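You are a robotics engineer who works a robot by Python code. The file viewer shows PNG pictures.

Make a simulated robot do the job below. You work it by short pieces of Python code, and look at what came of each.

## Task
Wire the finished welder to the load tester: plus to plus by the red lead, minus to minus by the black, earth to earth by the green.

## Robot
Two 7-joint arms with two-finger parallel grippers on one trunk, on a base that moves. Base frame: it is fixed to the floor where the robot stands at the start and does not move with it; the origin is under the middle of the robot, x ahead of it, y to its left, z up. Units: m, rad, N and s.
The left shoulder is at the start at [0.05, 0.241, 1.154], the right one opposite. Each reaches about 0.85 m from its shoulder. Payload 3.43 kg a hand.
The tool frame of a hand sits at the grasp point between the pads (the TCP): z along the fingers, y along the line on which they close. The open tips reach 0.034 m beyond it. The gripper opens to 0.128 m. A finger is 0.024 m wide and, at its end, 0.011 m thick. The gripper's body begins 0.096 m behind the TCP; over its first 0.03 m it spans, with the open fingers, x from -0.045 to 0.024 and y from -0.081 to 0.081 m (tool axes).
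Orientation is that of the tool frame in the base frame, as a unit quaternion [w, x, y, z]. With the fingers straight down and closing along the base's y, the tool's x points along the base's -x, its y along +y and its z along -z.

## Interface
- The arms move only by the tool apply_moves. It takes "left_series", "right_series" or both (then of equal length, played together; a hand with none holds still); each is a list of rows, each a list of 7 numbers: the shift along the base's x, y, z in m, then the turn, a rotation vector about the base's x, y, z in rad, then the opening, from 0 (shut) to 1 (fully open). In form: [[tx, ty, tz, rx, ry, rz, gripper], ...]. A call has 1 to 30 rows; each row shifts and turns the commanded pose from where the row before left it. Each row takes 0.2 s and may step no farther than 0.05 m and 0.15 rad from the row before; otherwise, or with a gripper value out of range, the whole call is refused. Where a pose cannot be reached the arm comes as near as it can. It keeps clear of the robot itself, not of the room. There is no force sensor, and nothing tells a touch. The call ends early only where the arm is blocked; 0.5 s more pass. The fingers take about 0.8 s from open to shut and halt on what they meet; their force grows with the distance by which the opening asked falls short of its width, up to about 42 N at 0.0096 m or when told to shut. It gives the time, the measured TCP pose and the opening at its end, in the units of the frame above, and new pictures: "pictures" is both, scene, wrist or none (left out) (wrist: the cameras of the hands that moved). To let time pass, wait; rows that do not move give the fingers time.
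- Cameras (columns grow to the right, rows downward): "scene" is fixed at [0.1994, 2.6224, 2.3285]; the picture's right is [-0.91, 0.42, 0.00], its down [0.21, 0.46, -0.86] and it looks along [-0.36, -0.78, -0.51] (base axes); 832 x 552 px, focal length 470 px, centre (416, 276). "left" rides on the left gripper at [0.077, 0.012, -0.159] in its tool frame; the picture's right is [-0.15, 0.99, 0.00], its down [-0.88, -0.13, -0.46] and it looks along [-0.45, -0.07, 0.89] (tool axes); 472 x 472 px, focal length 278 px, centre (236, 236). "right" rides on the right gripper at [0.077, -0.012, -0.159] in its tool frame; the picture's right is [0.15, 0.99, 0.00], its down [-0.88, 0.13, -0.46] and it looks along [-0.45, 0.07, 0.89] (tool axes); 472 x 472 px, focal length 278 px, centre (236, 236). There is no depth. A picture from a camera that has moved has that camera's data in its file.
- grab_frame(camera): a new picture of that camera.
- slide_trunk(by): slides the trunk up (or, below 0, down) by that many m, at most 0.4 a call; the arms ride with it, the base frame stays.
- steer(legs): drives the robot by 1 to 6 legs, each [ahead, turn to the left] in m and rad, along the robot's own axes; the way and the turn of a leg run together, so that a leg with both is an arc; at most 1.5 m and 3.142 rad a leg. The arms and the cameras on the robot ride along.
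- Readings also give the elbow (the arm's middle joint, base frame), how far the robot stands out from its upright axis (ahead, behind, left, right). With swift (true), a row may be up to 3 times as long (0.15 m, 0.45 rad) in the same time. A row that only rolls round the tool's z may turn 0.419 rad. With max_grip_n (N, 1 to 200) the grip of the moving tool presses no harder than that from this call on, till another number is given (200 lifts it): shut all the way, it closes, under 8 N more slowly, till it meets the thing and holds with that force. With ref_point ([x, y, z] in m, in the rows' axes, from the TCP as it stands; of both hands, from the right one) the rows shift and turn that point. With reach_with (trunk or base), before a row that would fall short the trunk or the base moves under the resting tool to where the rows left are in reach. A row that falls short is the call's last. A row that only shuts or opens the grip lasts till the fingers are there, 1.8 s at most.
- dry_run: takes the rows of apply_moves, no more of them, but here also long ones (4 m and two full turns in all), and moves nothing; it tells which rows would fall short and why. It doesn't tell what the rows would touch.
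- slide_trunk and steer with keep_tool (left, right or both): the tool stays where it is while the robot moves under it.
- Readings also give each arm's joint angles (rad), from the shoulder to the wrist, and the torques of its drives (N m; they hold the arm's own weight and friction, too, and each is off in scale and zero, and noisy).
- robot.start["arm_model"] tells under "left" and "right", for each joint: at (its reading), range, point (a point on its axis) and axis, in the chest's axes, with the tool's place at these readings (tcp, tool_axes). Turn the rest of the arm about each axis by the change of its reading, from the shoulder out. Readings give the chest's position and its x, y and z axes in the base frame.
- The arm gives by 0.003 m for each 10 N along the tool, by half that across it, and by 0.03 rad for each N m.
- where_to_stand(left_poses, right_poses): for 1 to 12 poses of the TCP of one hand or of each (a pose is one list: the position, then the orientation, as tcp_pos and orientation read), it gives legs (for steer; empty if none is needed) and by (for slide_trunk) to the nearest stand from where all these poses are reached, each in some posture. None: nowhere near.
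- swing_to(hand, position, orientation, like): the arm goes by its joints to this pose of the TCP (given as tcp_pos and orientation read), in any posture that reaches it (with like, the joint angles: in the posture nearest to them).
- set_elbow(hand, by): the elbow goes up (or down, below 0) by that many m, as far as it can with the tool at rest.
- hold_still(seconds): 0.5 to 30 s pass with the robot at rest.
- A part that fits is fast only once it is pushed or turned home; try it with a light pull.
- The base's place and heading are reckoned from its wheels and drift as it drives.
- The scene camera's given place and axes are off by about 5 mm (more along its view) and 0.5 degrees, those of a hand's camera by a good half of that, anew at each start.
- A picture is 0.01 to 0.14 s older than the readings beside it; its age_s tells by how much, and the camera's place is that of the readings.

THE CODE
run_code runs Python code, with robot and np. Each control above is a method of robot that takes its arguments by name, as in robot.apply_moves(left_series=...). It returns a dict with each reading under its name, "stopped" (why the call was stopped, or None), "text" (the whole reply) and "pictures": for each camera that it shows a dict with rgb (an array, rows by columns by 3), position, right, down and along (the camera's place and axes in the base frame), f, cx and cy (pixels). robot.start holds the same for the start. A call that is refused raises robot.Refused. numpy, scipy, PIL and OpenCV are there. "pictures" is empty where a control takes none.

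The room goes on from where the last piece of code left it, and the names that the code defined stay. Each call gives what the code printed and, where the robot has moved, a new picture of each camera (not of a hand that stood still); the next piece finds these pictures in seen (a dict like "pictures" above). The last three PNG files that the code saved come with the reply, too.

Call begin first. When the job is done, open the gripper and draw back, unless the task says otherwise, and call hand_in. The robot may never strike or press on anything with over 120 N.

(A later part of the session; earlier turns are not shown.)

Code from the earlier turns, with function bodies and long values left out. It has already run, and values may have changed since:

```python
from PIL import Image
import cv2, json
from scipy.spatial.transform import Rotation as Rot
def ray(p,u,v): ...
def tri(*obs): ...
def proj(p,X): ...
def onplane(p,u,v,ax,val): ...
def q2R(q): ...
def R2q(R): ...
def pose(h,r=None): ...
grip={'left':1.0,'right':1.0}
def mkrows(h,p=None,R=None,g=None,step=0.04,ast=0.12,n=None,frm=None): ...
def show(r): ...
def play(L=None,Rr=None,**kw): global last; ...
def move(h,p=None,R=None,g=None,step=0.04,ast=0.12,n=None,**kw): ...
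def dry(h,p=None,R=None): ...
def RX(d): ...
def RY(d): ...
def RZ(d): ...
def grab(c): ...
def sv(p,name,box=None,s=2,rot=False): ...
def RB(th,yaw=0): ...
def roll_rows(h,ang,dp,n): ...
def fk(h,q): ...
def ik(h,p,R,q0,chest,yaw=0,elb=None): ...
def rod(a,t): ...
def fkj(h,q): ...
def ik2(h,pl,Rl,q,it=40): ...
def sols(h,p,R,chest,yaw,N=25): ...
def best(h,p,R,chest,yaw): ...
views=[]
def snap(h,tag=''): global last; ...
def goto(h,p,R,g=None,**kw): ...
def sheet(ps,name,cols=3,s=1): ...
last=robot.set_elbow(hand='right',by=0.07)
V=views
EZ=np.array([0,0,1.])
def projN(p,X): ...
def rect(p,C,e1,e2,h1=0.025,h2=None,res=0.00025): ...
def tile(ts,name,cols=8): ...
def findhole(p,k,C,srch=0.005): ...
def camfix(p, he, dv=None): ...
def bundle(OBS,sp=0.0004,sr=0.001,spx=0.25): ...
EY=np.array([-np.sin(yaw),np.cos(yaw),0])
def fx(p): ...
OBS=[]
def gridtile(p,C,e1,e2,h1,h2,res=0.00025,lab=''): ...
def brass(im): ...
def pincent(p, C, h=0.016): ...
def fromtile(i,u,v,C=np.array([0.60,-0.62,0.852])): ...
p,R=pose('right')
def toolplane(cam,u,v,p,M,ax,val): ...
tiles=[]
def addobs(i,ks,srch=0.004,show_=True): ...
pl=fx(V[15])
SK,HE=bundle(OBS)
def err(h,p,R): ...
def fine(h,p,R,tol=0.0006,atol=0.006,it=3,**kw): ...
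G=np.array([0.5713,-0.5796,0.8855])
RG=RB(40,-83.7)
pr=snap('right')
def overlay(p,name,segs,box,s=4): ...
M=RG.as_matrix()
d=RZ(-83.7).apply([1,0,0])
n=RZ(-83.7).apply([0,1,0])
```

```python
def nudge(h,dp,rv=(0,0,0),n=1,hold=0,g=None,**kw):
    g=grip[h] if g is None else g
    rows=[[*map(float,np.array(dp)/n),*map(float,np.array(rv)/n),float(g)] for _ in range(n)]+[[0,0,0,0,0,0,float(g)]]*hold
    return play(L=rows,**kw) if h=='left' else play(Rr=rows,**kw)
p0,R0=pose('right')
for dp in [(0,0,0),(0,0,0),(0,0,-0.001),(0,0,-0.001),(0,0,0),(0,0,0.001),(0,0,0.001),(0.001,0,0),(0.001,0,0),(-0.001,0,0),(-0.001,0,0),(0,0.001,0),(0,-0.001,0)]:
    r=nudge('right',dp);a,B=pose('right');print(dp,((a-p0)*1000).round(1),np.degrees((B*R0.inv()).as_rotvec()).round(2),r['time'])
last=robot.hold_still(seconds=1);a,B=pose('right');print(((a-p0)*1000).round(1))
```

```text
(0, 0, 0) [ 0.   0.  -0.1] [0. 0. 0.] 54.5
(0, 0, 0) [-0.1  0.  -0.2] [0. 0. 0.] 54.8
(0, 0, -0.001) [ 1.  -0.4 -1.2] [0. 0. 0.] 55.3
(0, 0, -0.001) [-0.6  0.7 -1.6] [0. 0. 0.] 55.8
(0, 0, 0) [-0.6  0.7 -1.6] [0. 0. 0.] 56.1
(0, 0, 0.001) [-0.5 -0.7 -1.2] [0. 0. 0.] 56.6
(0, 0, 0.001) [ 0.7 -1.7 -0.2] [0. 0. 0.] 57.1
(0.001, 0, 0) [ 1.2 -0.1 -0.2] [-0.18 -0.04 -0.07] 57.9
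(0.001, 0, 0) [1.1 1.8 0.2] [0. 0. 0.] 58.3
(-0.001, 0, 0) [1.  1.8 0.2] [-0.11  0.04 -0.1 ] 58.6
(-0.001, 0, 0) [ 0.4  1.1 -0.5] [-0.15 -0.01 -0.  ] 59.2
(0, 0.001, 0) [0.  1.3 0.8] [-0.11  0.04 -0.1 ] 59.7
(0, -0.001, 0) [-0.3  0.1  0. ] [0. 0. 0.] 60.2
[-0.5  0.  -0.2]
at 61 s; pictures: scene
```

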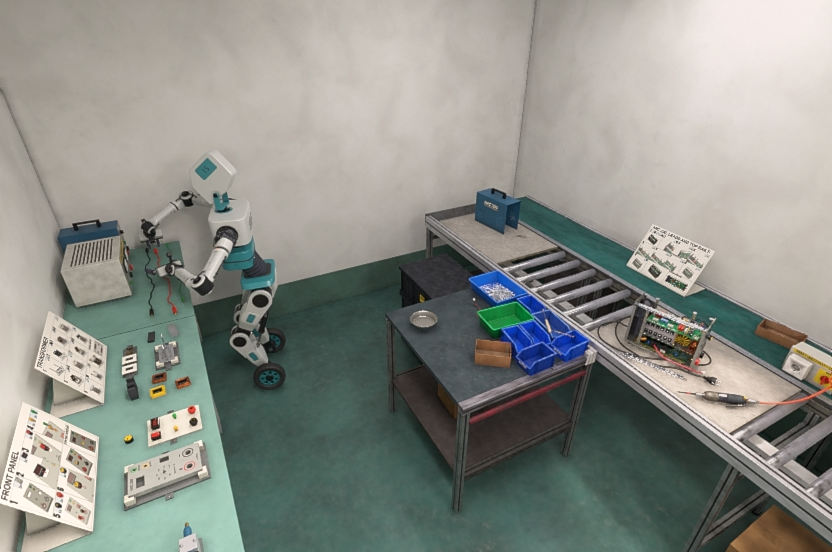

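```python
ref=snap('right');p0,R0=pose('right')
def shift(a,b,box):
    A=a['rgb'][box[1]:box[3],box[0]:box[2]].astype(np.float32)[...,0];B=b['rgb'][box[1]:box[3],box[0]:box[2]].astype(np.float32)[...,0]
    W=np.eye(2,3,dtype=np.float32);cc,W=cv2.findTransformECC(A,B,W,cv2.MOTION_TRANSLATION,(3,100,1e-6),None,3);return W[:,2]
cum=np.zeros(3);Cp=np.array([0.576,-0.625,0.86])
for dp in [(0.001,0,0),(0.001,0,0),(-0.0005,0,0),(-0.0005,0,0),(-0.001,0,0),(0,0.001,0),(0,0.001,0),(0,-0.001,0),(0,-0.001,0)]:
    r=nudge('right',dp,hold=1);cum+=dp;s=snap('right');a,B=pose('right')
    sh=shift(ref,s,(218,175,258,225));X=onplane(fx(ref),*(proj(fx(ref),Cp)+sh),2,0.86)
    print((cum*1000).round(1),'read',((a-p0)*1000).round(1),'cam',((np.array(s['position'])-ref['position'])*1000).round(1),'seen',((Cp-X)*1000).round(2))
```

```text
[1. 0. 0.] read [ 3.6 -0.6  0.5] cam [ 2.1 -0.7  0.4] seen [1.42 0.2  0.  ]
[2. 0. 0.] read [ 3.7  0.1 -0.3] cam [ 1.5  1.1 -0.7] seen [ 2.26 -0.27  0.  ]
[1.5 0.  0. ] read [1.9 0.6 0.2] cam [ 1.3  1.1 -0.1] seen [1.37 0.54 0.  ]
[1. 0. 0.] read [1.9 0.4 0.3] cam [1.3 0.9 0. ] seen [1.44 0.25 0.  ]
[0. 0. 0.] read [ 0.9 -0.2  0.2] cam [-0.5 -0.1 -1. ] seen [-0.05 -0.03  0.  ]
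[0. 1. 0.] read [0.7 1.1 0.1] cam [0.3 1.2 0.2] seen [-0.27  1.73  0.  ]
[0. 2. 0.] read [ 0.4  3.4 -0.3] cam [ 0.2  2.1 -0.6] seen [0.47 2.19 0.  ]
[0. 1. 0.] read [ 0.7  2.  -0.3] cam [-1.1  2.5  0. ] seen [-0.04  1.53  0.  ]
[0. 0. 0.] read [ 1.5  1.3 -0.1] cam [-1.9  1.5  0.1] seen [-0.48  0.42  0.  ]
at 66 s; pictures: scene
```

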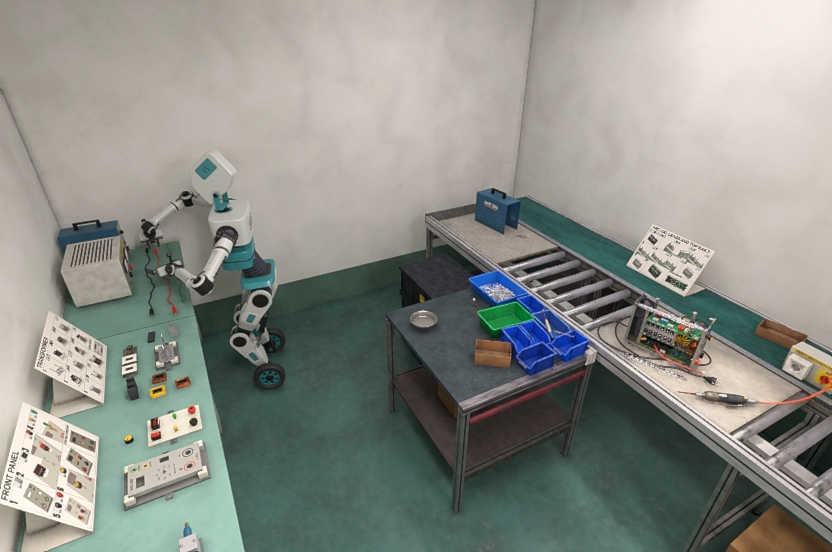

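```python
CMD={h:list(pose(h)) for h in ['left','right']};CMD['right'][0]=np.array([0.5706,-0.5785,0.9216]);WT={'left':1,'right':4}
def play(L=None,Rr=None,free=True,**kw):
    global last
    n=len(L or Rr)
    for i in range(0,n,30):
        a={}
        if L: a['left']=L[i:i+30]
        if Rr: a['right']=Rr[i:i+30]
        last=robot.apply_moves(**{h+'_series':v for h,v in a.items()},**kw)
        bad_=False
        for h,rows in a.items():
            grip[h]=rows[-1][6]
            for w in rows: CMD[h]=[CMD[h][0]+np.array(w[:3]),Rot.from_rotvec(w[3:6])*CMD[h][1]]
            p,R=pose(h);e=p-CMD[h][0];an=(R*CMD[h][1].inv()).as_rotvec()
            if np.linalg.norm(e)>0.005 or np.linalg.norm(an)>0.03:
                print(h,'OFF TRACK',(e*1000).round(1),np.degrees(an).round(1),[l for l in last['text'].split('\n') if not l.startswith(('left_','right_','time','trunk t','robot x','stands','chest'))])
                if free: CMD[h]=[p,R];WT[h]=1;bad_=True
            elif free and sum(np.linalg.norm(w[:3]) for w in rows)>0.02:
                WT[h]=min(WT[h]+1,5);CMD[h]=[CMD[h][0]+e/WT[h],Rot.from_rotvec(an/WT[h])*CMD[h][1]]
        if last['stopped']: print('STOPPED',last['stopped']);break
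        if bad_: break
    if last['right_elbow'][1]<-0.665: print('ELBOW NEAR WALL',last['right_elbow'])
    return last
def goto(h,p=None,R=None,g=None,step=0.04,ast=0.12,n=None,hold=0,**kw):
    rows=mkrows(h,p,R,g,step,ast,n,frm=CMD[h]);rows+=[[0,0,0,0,0,0,rows[-1][6]]]*hold
    return play(L=rows,**kw) if h=='left' else play(Rr=rows,**kw)
def st(h):
    p,R=pose(h);print(h,'cmd',CMD[h][0],'read-cmd mm',((p-CMD[h][0])*1000).round(1),'deg',np.degrees((R*CMD[h][1].inv()).as_rotvec()).round(2),'op',last[h+'_opening'],'J',last[h+'_joint angles'],'elb',last[h+'_elbow'])
def snap(h,tag=''):
    p=robot.grab_frame(camera=h)['pictures'][h]
    p['tcp'],p['R']=pose(h);p['hand']=h;p['tag']=tag;p['cmd']=(CMD[h][0].copy(),CMD[h][1])
    return p
goto('right',G+[0,0,0.008],RG,step=0.01,hold=1);st('right');s1=snap('right')
goto('right',G,RG,step=0.004,hold=1);st('right');s2=snap('right');sl=snap('left')
tile([gridtile(fx(s),np.r_[G[:2],0.86]+d*0.03,d,-n,0.06,0.03,res=0.000125) for s in (s1,s2)],'a.png',1)
sv(sl,'b.png',(260,70,360,150),10)
```

```text
right cmd [ 0.5714 -0.5794  0.8936] read-cmd mm [0.4 0.7 0.4] deg [ 0.16 -0.33 -0.09] op 0.0412 J [1.698, 0.436, -2.066, 1.286, -1.937, 1.541, 2.164] elb [0.3084, -0.5606, 1.1822]
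right cmd [ 0.5713 -0.5796  0.8855] read-cmd mm [-0.4 -0.3  0. ] deg [ 0.2  -0.41 -0.11] op 0.0412 J [1.682, 0.433, -2.07, 1.279, -1.944, 1.531, 2.171] elb [0.3085, -0.5598, 1.1751]
at 68 s; pictures: scene, right, a.png, b.png
```

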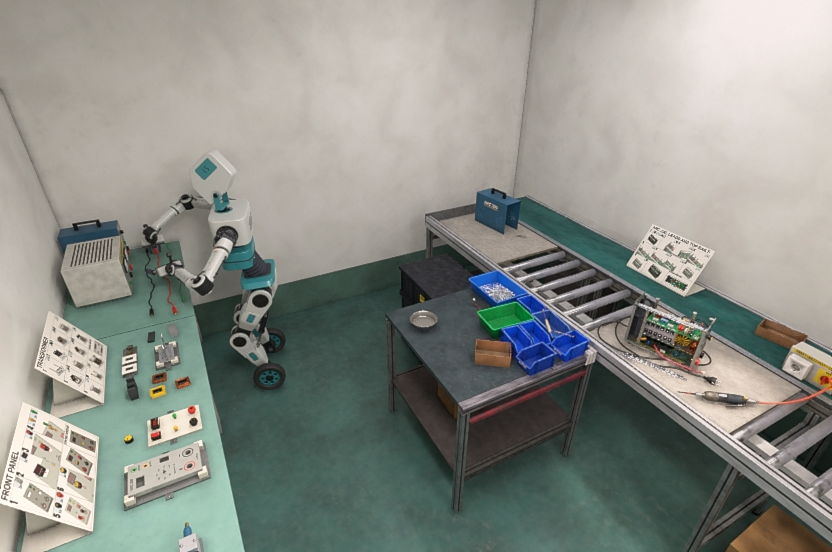

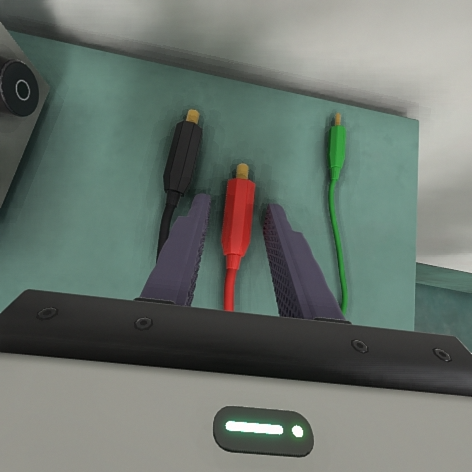

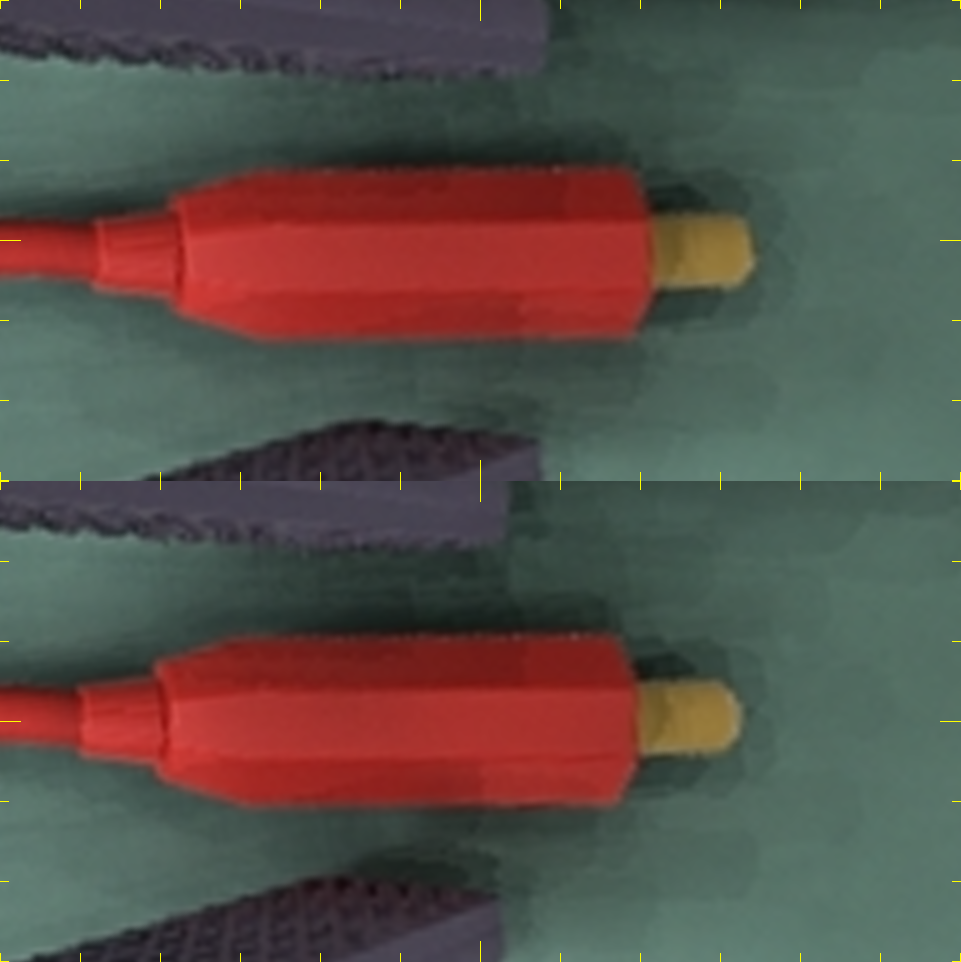

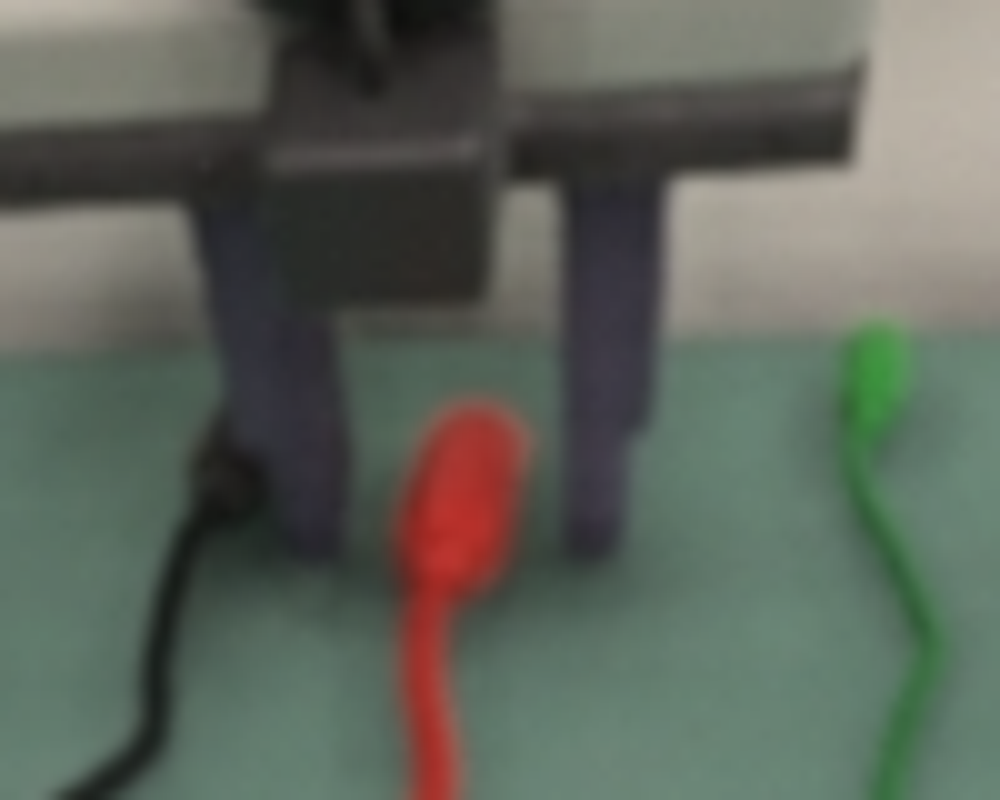

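```python
nudge('right',(0,0,0),g=0.19,hold=1);nudge('right',(0,0,0),g=0.0,hold=2);st('right');s3=snap('right')
goto('right',G+[0,0,0.04],RG,step=0.01,hold=1);st('right');s4=snap('right')
def crop(p,box,s): return cv2.resize(p['rgb'][box[1]:box[3],box[0]:box[2]],None,fx=s,fy=s,interpolation=cv2.INTER_CUBIC)
tile([crop(s,(205,150,275,290),6) for s in (s2,s3,s4)],'a.png',3)
```

```text
right cmd [ 0.5713 -0.5796  0.8855] read-cmd mm [-0.4 -0.2  0. ] deg [ 0.2  -0.41 -0.11] op 0.0192 J [1.682, 0.433, -2.07, 1.279, -1.944, 1.531, 2.171] elb [0.3085, -0.5598, 1.1751]
right cmd [ 0.5711 -0.5795  0.9256] read-cmd mm [-0.9  0.5  0.6] deg [ 0.14 -0.31 -0.02] op 0.0192 J [1.752, 0.454, -2.042, 1.309, -1.916, 1.588, 2.129] elb [0.3018, -0.5674, 1.1959]
at 72 s; pictures: scene, right, a.png
```

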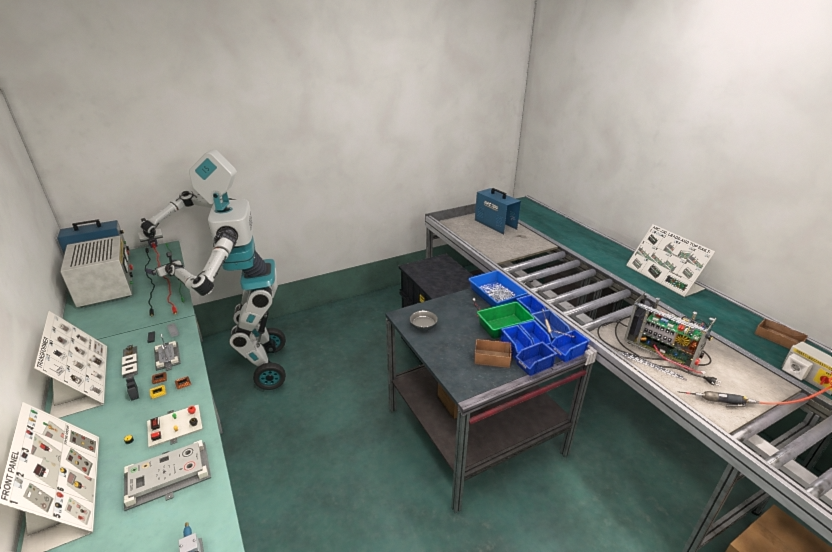

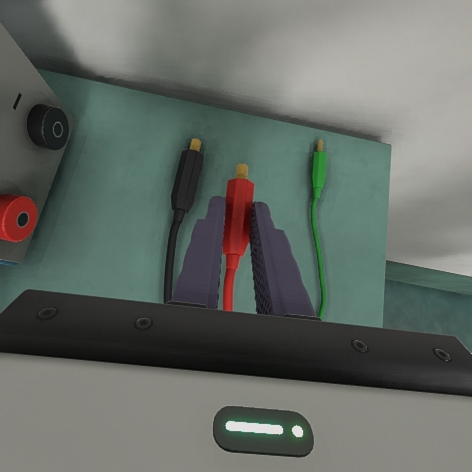

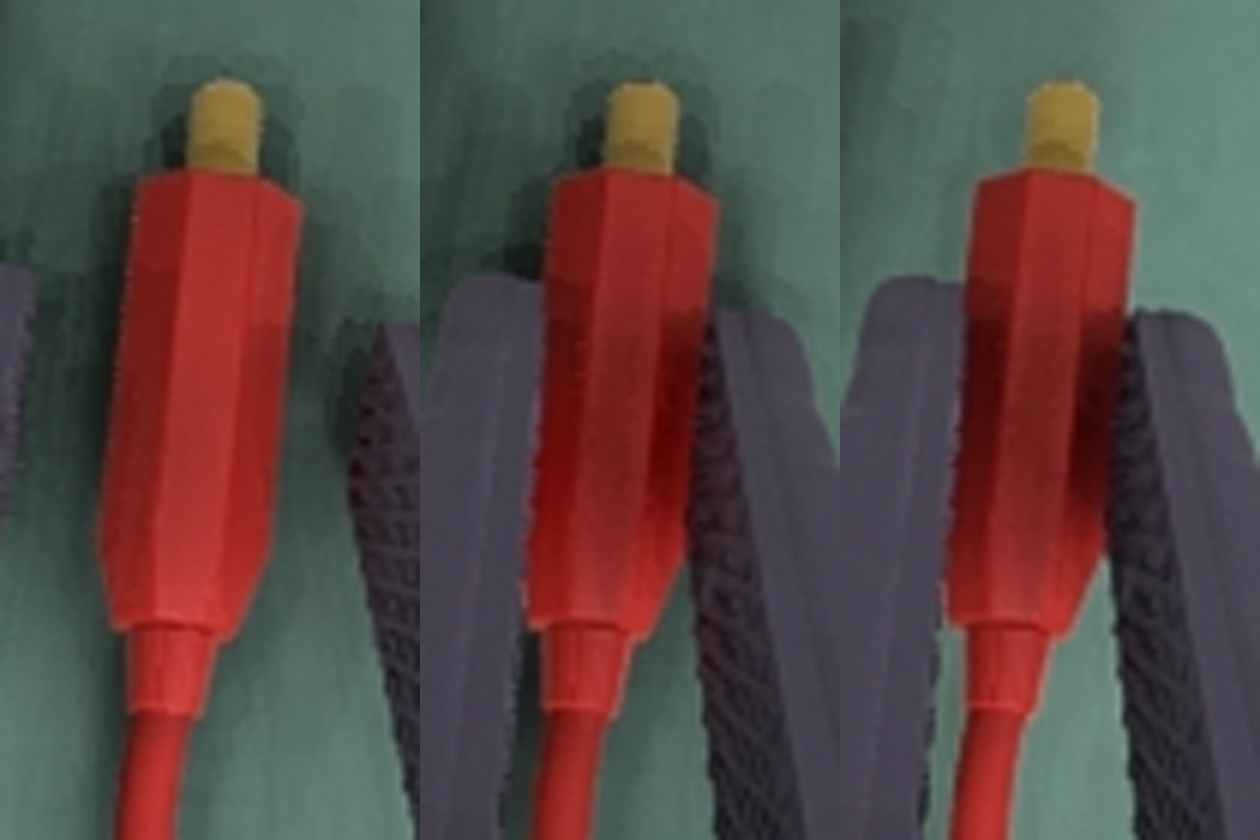

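```python
TIP={};TIP['right']=RG.inv().apply(d*0.061+[0,0,-0.0255]);print(TIP)
def tcp_for(h,X,R): return np.array(X)-R.apply(TIP[h])
RI=RB(40,1.7);AXW=RZ(1.7).apply([1,0,0])
goto('right',[0.60,-0.565,0.935],RI,step=0.02,ast=0.1);st('right')
goto('right',tcp_for('right',SK['W+']-AXW*0.025,RI),RI,step=0.015,hold=1);st('right')
print(dry('left',[0.60,-0.40,0.93],RB(80,-62)))
goto('left',[0.60,-0.40,0.93],RB(80,-62),hold=1);st('left')
a=snap('right');b=snap('left')
sv(b,'a.png',(0,0,472,330),3)
```

```text
{'right': array([ 0.0303, -0.    ,  0.0587])}
ELBOW NEAR WALL [0.181, -0.6684, 1.199]
right cmd [ 0.5999 -0.5653  0.9349] read-cmd mm [-0.5 -1.  -0.3] deg [ 0.32 -0.1  -0.36] op 0.0192 J [1.883, 0.972, -2.124, 1.67, -1.836, 0.648, 0.653] elb [0.181, -0.6684, 1.199]
right cmd [ 0.6325 -0.5641  0.9255] read-cmd mm [ 0.6 -0.1 -1.3] deg [-0.    0.1  -0.29] op 0.0192 J [1.822, 0.869, -2.098, 1.525, -1.772, 0.62, 0.593] elb [0.2069, -0.6555, 1.1956]
every row is in reach
left cmd [ 0.6001 -0.4     0.9301] read-cmd mm [0.1 0.  0.1] deg [0.1  0.05 0.03] op 0.1278 J [0.71, 0.168, -0.976, 1.489, -2.679, 0.389, 0.209] elb [0.3638, 0.0737, 0.928]
at 78 s; pictures: scene, right, left, a.png
```

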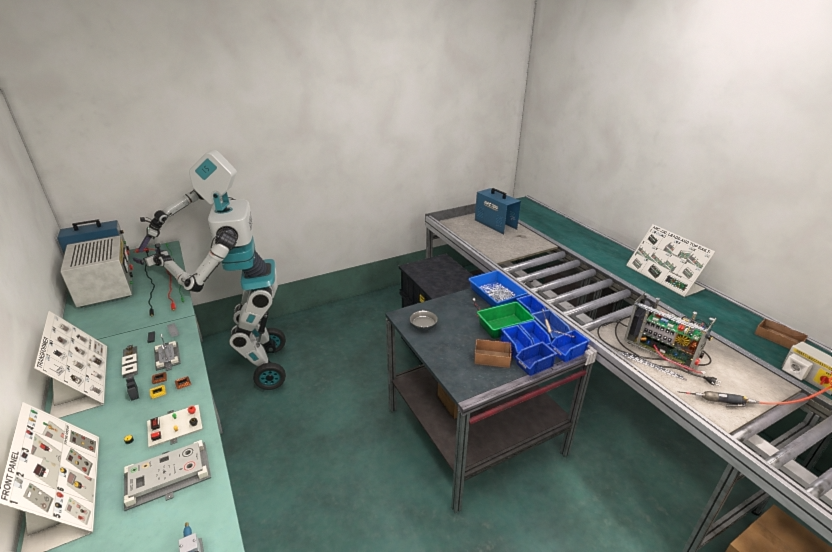

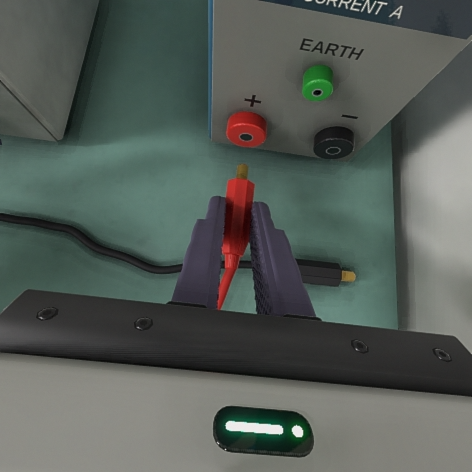

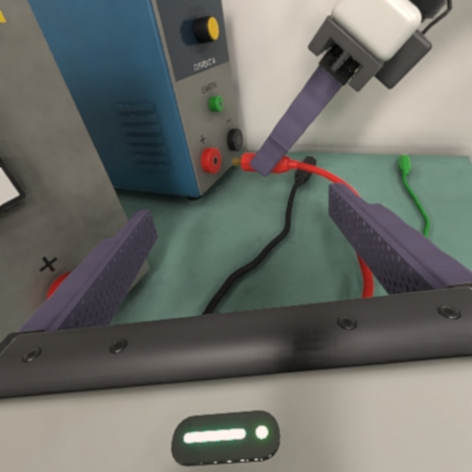

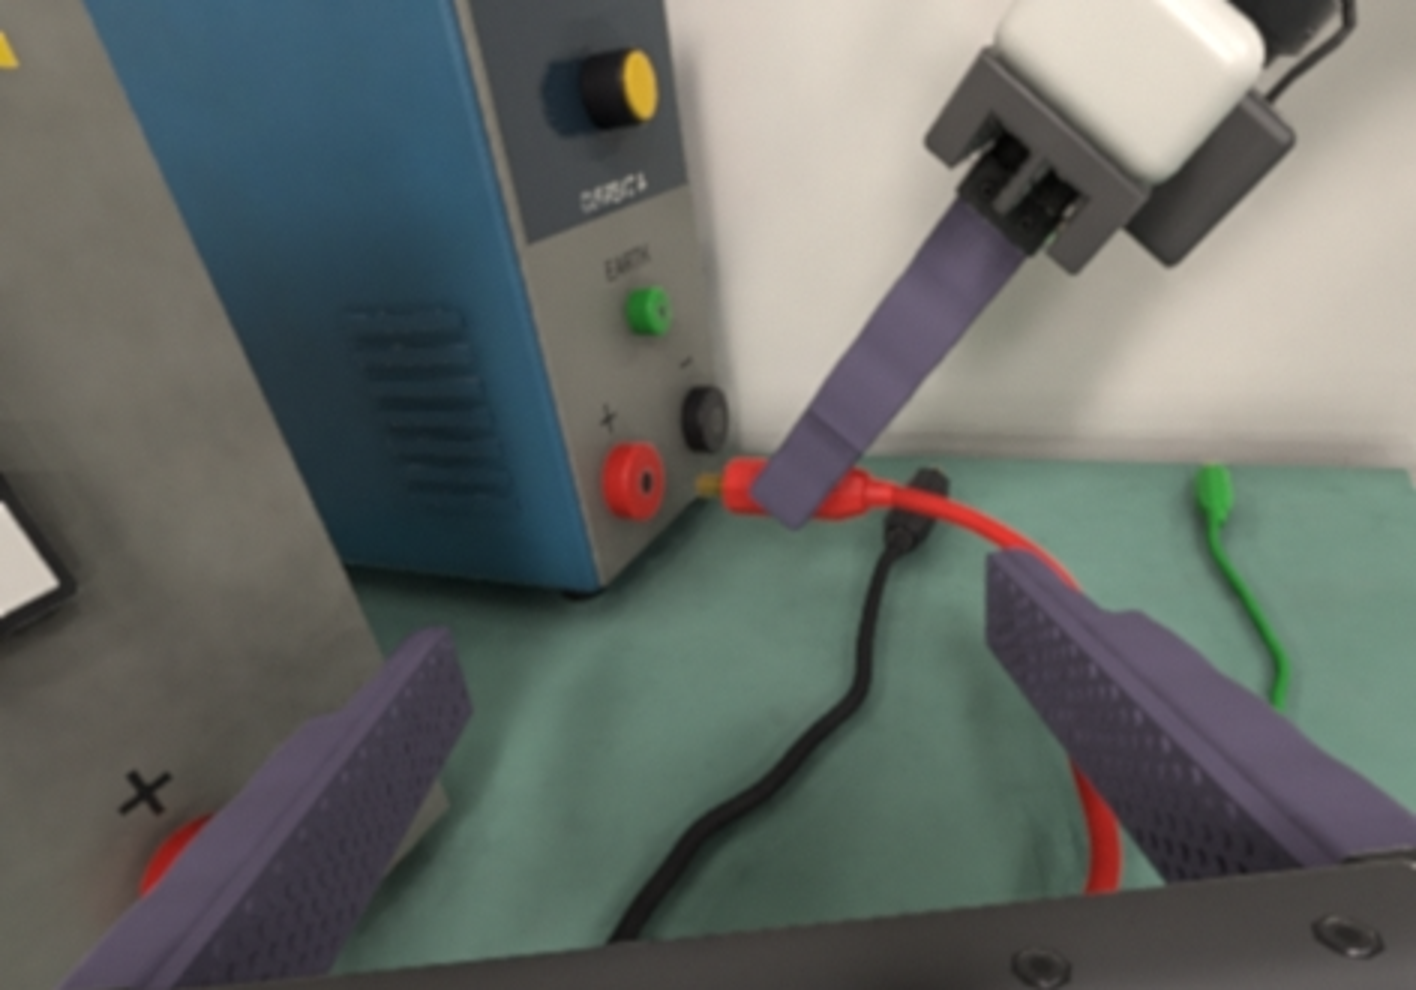

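```python
last=robot.set_elbow(hand='left',by=0.10);st('left')
def anchored(p,k,srch=0.004):
    # shift the camera so that the hole is seen just where SK has it
    q=fx(p);uv,cc,X=findhole(q,k,SK[k],srch);o,dd=ray(q,*uv);v=SK[k]-o;q=dict(q);q['position']=o+(v-dd*(v@dd));return q,cc
def look(k,own,side,AX,name='a.png',qs=None,back=0.085):
    N=np.cross(EZ,AX);C=SK[k];res=0.0001;out=[];ts=[];cams=[]
    for j,(p,e2) in enumerate(((own,-N),(side,-EZ))):
        if qs is None: q,cc=anchored(p,k)
        else: q=dict(qs[j]);q['rgb']=p['rgb'];cc=0
        cams.append(q)
        cx=(0.015-back)/2;h1=(0.015+back)/2
        t=rect(q,C+AX*cx,AX,e2,h1,0.018,res).copy();H,W=t.shape[:2];x0=(W-1)/2-cx/res
        w=brass(t);w[:,int(x0+10):]=0
        if w.sum()>200:
            yy,xx=np.mgrid[:H,:W];off=-((w*yy).sum()/w.sum()-(H-1)/2)*res*1000;xc=((w*xx).sum()/w.sum()-x0)*res*1000
        else: off=xc=np.nan
        out.append(off);print(['top: left offset','side: up offset'][j],round(off,2),'pin centre along',round(xc,1),'cc',round(cc,2))
        for x in range(0,W,20): cv2.line(t,(x,H//2),(x+6,H//2),(0,255,255),1)
        for m in range(-12,2): x=int(round(x0+m*100));cv2.line(t,(x,0),(x,14),(255,255,0),1);cv2.line(t,(x,H-1),(x,H-15),(255,255,0),1)
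        for y in range(0,H,20): cv2.line(t,(int(round(x0)),y),(int(round(x0)),y+6),(0,255,255),1)
        ts.append(t)
    tile(ts,name,1)
    o1=cams[0]['position']-C;o2=cams[1]['position']-C
    # solve true (left, up) from the two apparent offsets
    A=np.array([[1,-(o1@N)/(o1@EZ)],[-(o2@EZ)/(o2@N),1]]);e=np.linalg.solve(A,np.nan_to_num(out));print('pin is left, up (mm):',e.round(2))
    return e/1000,cams
a=snap('right');b=snap('left');e,cams=look('W+',a,b,AXW,back=0.11)
```

```text
left cmd [ 0.6001 -0.4     0.9301] read-cmd mm [-0.6 -0.3 -0.9] deg [0.1  0.05 0.03] op 0.1278 J [0.817, 0.227, -1.133, 1.487, -2.855, 0.34, 0.539] elb [0.3836, 0.0881, 0.9482]
top: left offset -0.02 pin centre along -30.2 cc 0.99
side: up offset 0.22 pin centre along -31.8 cc 0.96
pin is left, up (mm): [-0.    0.22]
at 80 s; pictures: scene, a.png
```

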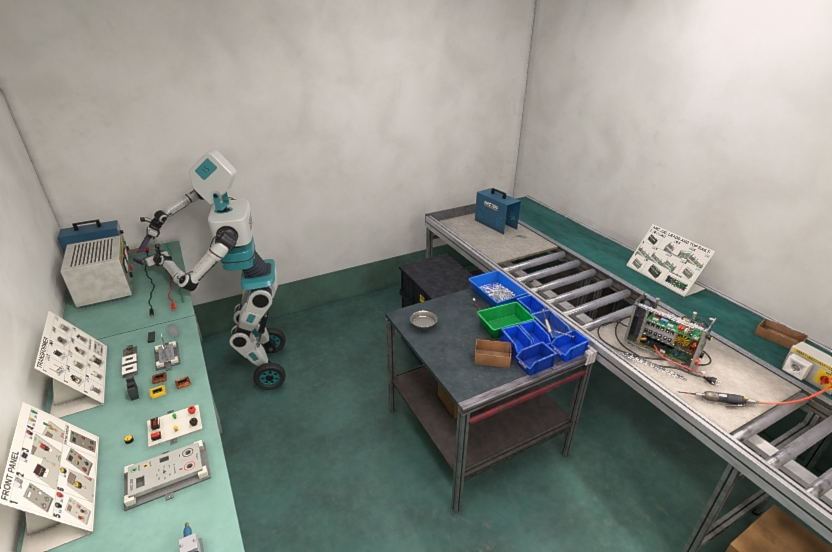

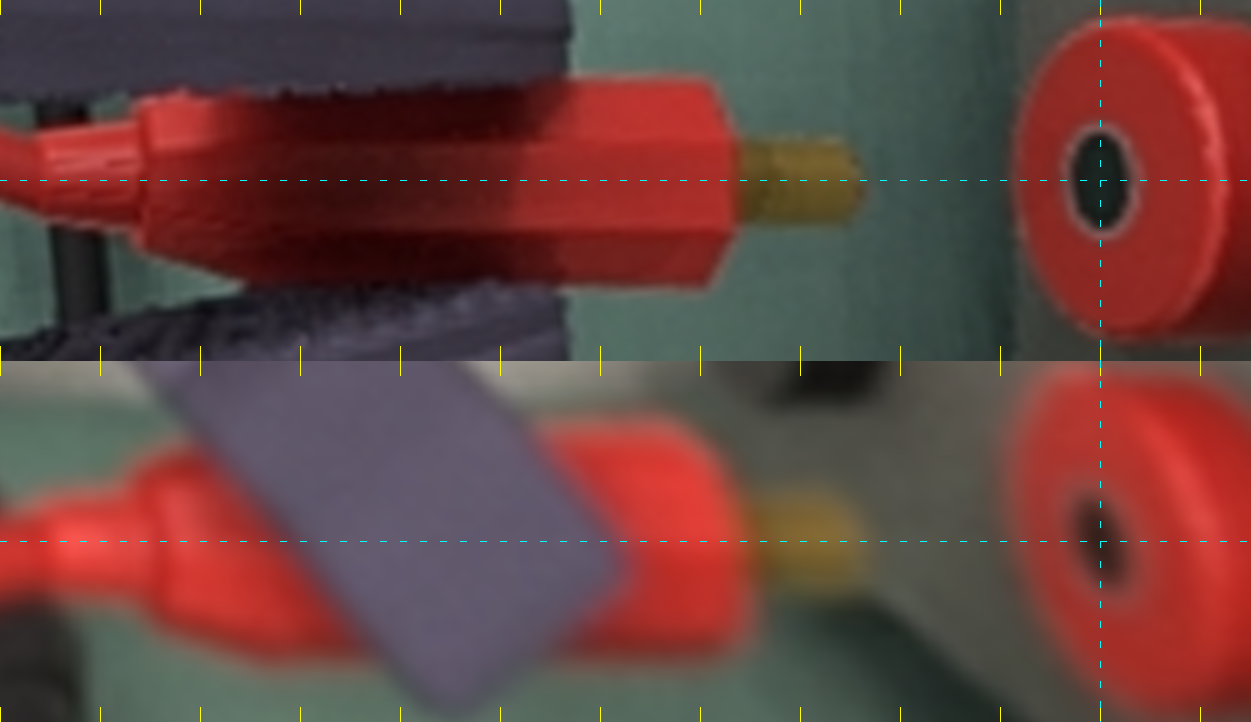

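```python
nudge('right',AXW*0.017,n=3,hold=1);st('right')
a=snap('right');b=snap('left');e,cams=look('W+',a,b,AXW)
```

```text
right cmd [ 0.6495 -0.5636  0.9255] read-cmd mm [-0.4  0.7  1.1] deg [ 0.15  0.1  -0.36] op 0.0192 J [1.796, 0.82, -2.077, 1.443, -1.719, 0.616, 0.541] elb [0.2223, -0.6458, 1.1964]
top: left offset -0.76 pin centre along -12.4 cc 0.98
side: up offset 1.03 pin centre along -13.3 cc 0.95
pin is left, up (mm): [-0.71  0.7 ]
at 81 s; pictures: scene, right, a.png
```

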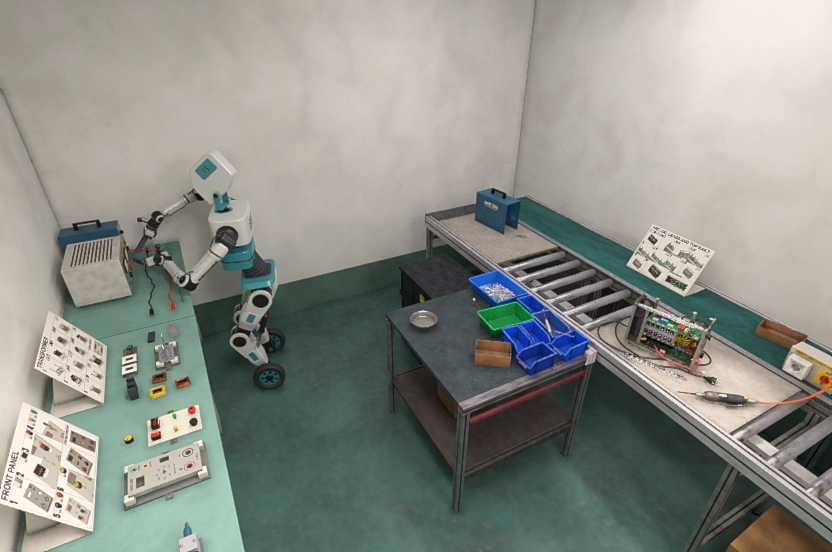

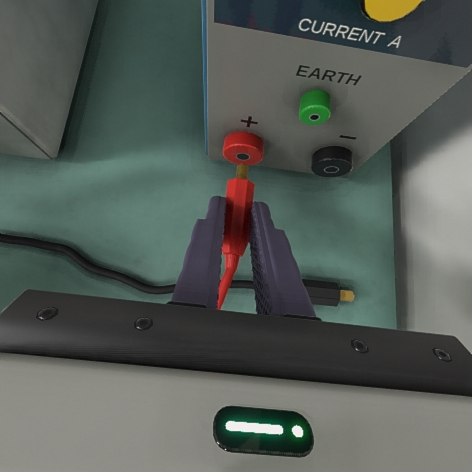

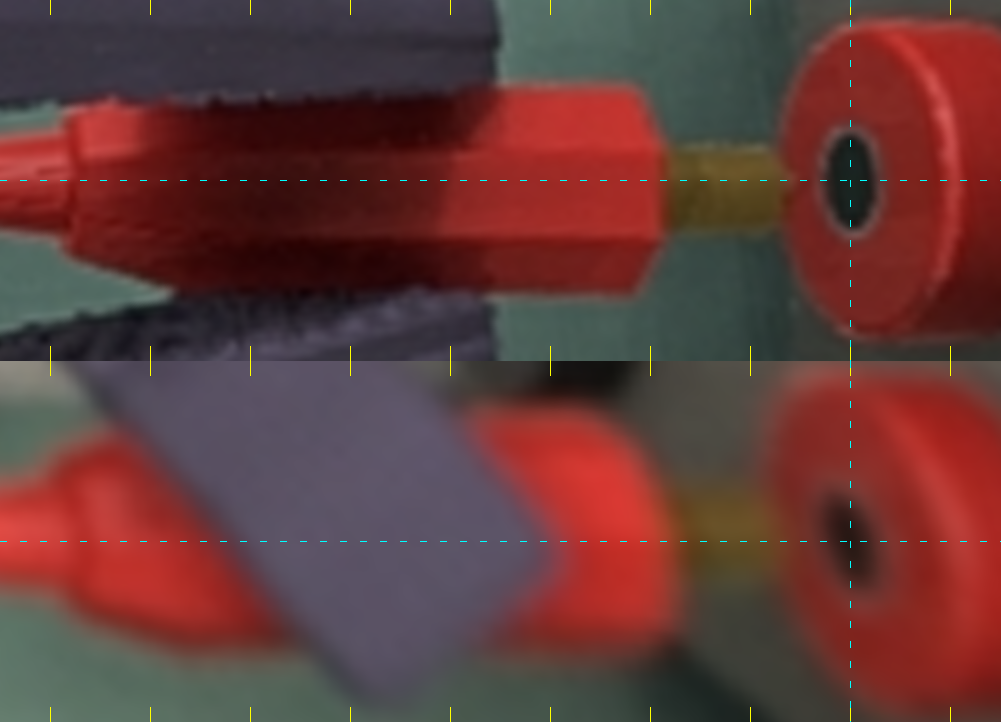

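```python
NW=np.cross(EZ,AXW)
nudge('right',-0.8*(NW*e[0]+EZ*e[1])+AXW*0.002,hold=1)
def sidetile(k,p,q,AX,lab='',back=0.06,res=0.000125):
    q=dict(q);q['rgb']=p['rgb'];cx=(0.02-back)/2
    t=rect(q,SK[k]+AX*cx,AX,-EZ,(0.02+back)/2,0.018,res).copy();H,W=t.shape[:2];x0=int(round((W-1)/2-cx/res))
    for y in range(0,H,20): cv2.line(t,(x0,y),(x0,y+6),(0,255,255),1)
    for x in range(0,W,20): cv2.line(t,(x,H//2),(x+4,H//2),(0,255,255),1)
    for m in range(-8,2): x=int(round(x0+m*0.01/res));cv2.line(t,(x,0),(x,12),(255,255,0),1)
    cv2.putText(t,lab,(5,H-8),0,0.6,(255,255,255),1);return t
def feed(h,k,AX,steps,q,name='a.png'):
    o='left' if h=='right' else 'right';ts=[];t2=[]
    for s in steps:
        nudge(h,AX*s,n=max(1,int(np.ceil(abs(s)/0.002))),hold=1,free=False)
        p,R=pose(h);lag=(p-CMD[h][0]);tip=CMD[h][0]+CMD[h][1].apply(TIP[h])-SK[k]
        print('cmd depth',round(tip@AX*1000,1),'lag',(lag*1000).round(1),np.degrees((R*CMD[h][1].inv()).as_rotvec()).round(2),'tq',last[h+'_joint torques'],'op',last[h+'_opening'])
        ts.append(sidetile(k,snap(o),q,AX,f'{tip@AX*1000:.1f}'));t2.append(crop(snap(h),(190,70,300,280),3))
        if last['stopped'] or -lag@AX>0.008: break
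    tile(ts,name,2);tile(t2,'b.png',4)
feed('right','W+',AXW,[0.005,0.004,0.004,0.004],cams[1])
```

```text
cmd depth -0.9 lag [ 1.6  1.2 -1.3] [ 0.17  0.21 -0.1 ] tq [19.89, -1.34, 8.43, -1.61, -0.47, -0.63, -0.09] op 0.0192
cmd depth 3.1 lag [-0.8  0.  -0.2] [ 0.11 -0.01 -0.25] tq [20.38, -0.81, 8.26, -1.53, -0.53, -0.82, -0.09] op 0.0192
cmd depth 7.1 lag [-2.2  1.7  0.5] [ 0.1   0.21 -0.25] tq [19.67, -2.54, 8.91, -1.96, -0.53, -1.22, -0.11] op 0.0192
cmd depth 11.1 lag [-3.3  0.4 -0.7] [ 0.17  0.21 -0.1 ] tq [20.31, -2.38, 8.72, -1.85, -0.58, -1.26, -0.07] op 0.0192
at 84 s; pictures: scene, right, a.png, b.png
```

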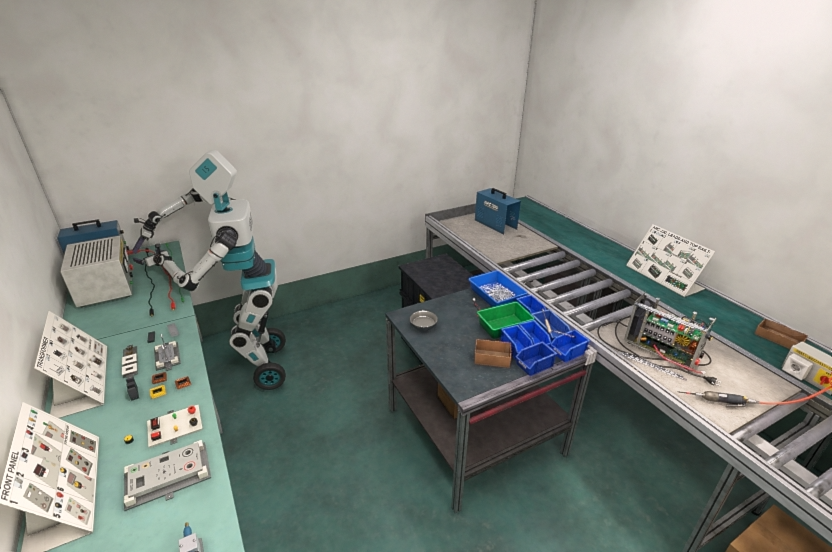

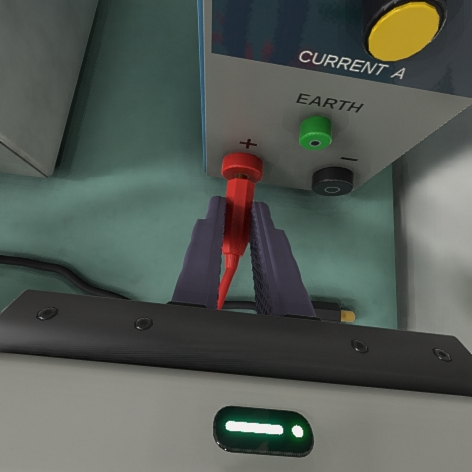

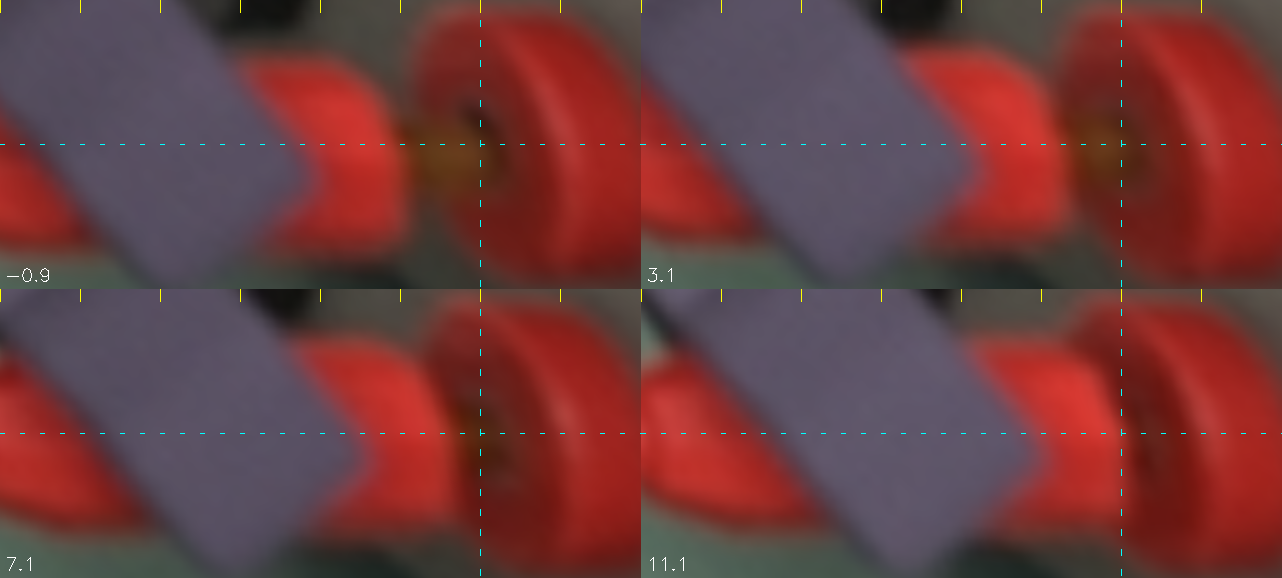

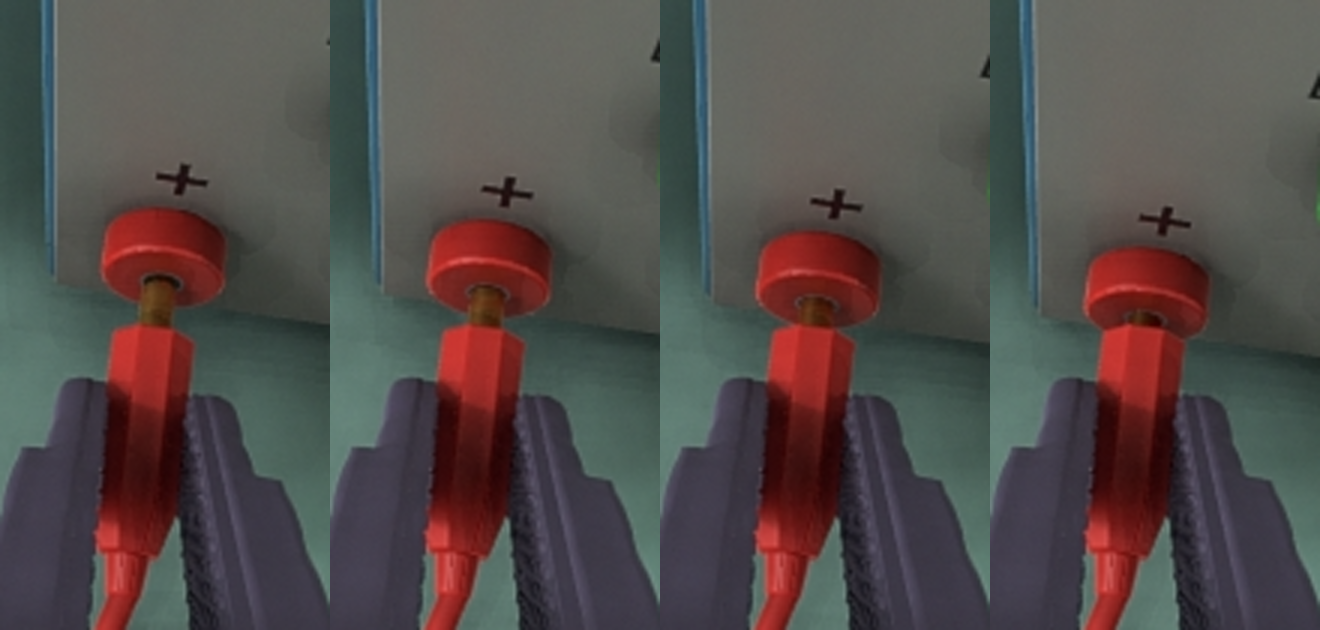

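```python
feed('right','W+',AXW,[0.004,0.003,0.002,0.002],cams[1])
```

```text
cmd depth 15.1 lag [-4.5 -0.1  0.7] [ 0.06  0.61 -0.14] tq [21.87, -3.74, 10.62, -2.69, -0.77, -1.95, -0.14] op 0.0192
right OFF TRACK [-5.8  0.9  0.1] [ 0.1  0.7 -0.1] ["right joints allow a turn about the tool's z of: [2.443, -3.316]"]
cmd depth 18.1 lag [-5.8  0.9  0.1] [ 0.06  0.72 -0.14] tq [21.92, -4.42, 10.88, -3.35, -1.01, -2.41, -0.12] op 0.0192
right OFF TRACK [-5.4 -0.6 -0.4] [-0.   0.6 -0.3] ["right joints allow a turn about the tool's z of: [2.443, -3.316]"]
cmd depth 20.1 lag [-5.4 -0.6 -0.4] [-0.01  0.61 -0.29] tq [21.33, -3.6, 10.13, -2.68, -0.72, -2.16, -0.1] op 0.0192
right OFF TRACK [-6.7  0.2  0.4] [ 0.1  0.6 -0.2] ["right joints allow a turn about the tool's z of: [2.443, -3.316]"]
cmd depth 22.1 lag [-6.7  0.2  0.4] [ 0.1   0.61 -0.25] tq [22.35, -3.8, 10.1, -2.74, -0.98, -2.35, -0.06] op 0.0192
at 87 s; pictures: scene, right, a.png, b.png
```

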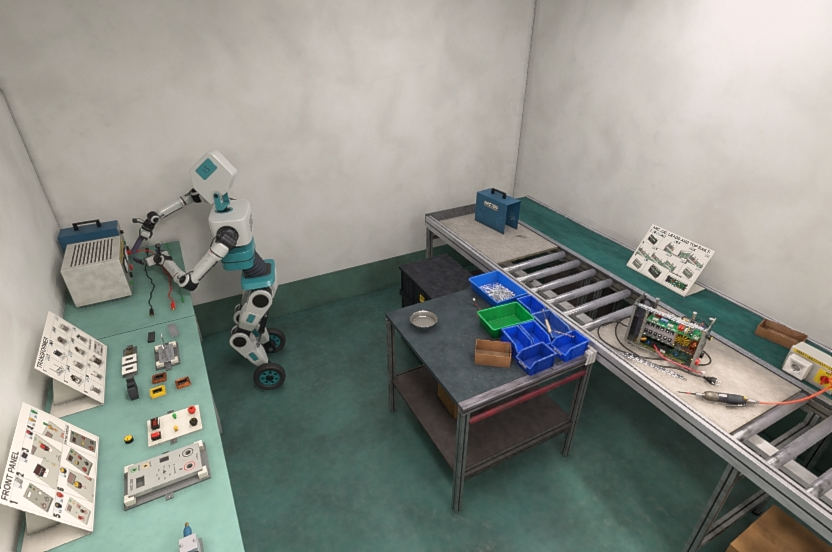

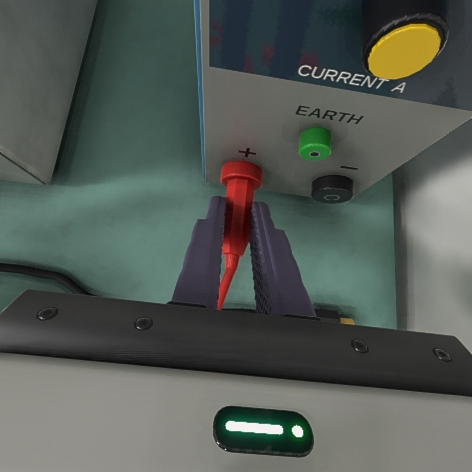

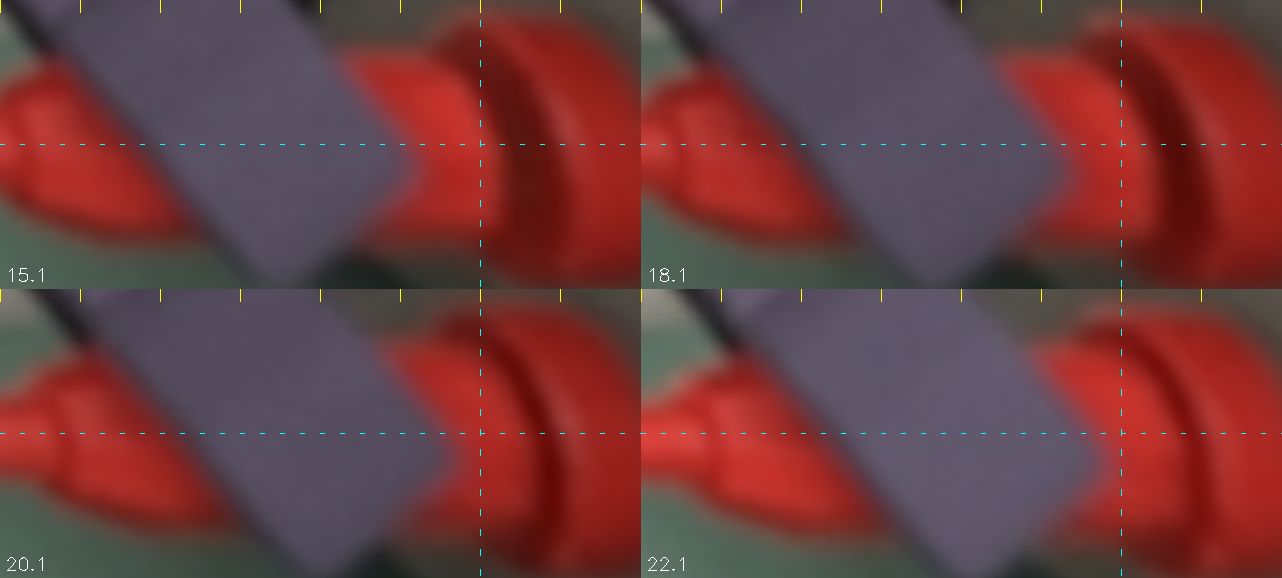

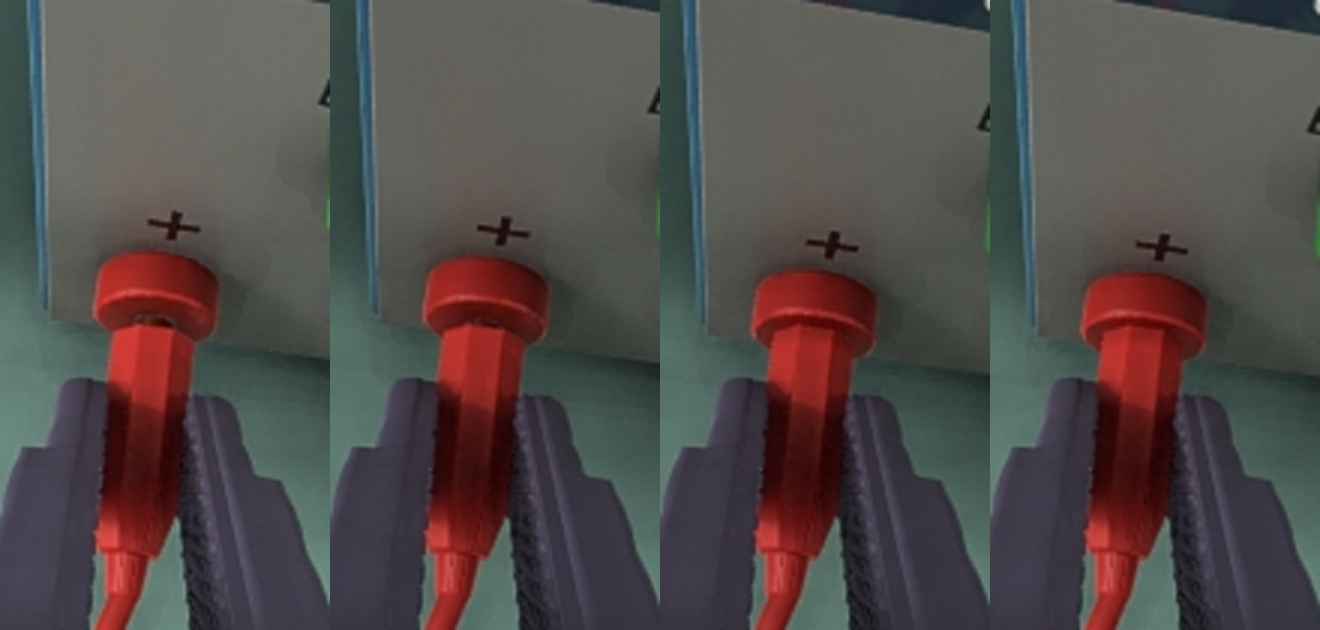

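```python
b0=snap('left')
feed('right','W+',AXW,[0.002,0.002],cams[1])
b1=snap('left')
print('knob shift px',shift(b0,b1,(185,10,230,75)),shift(b,b1,(185,10,230,75)),'finger shift px',shift(b0,b1,(245,125,295,180)))
```

```text
right OFF TRACK [-8.7  0.1  0.5] [ 0.1  0.6 -0.2] ["right joints allow a turn about the tool's z of: [2.618, -3.316]"]
cmd depth 24.1 lag [-8.7  0.1  0.5] [ 0.1   0.61 -0.25] tq [23.06, -4.69, 10.79, -2.74, -1.08, -2.87, -0.05] op 0.0192
knob shift px [-0.3876  0.5117] [-1.3702  2.4669] finger shift px [-0.4862  0.2654]
at 87 s; pictures: scene, a.png, b.png
```

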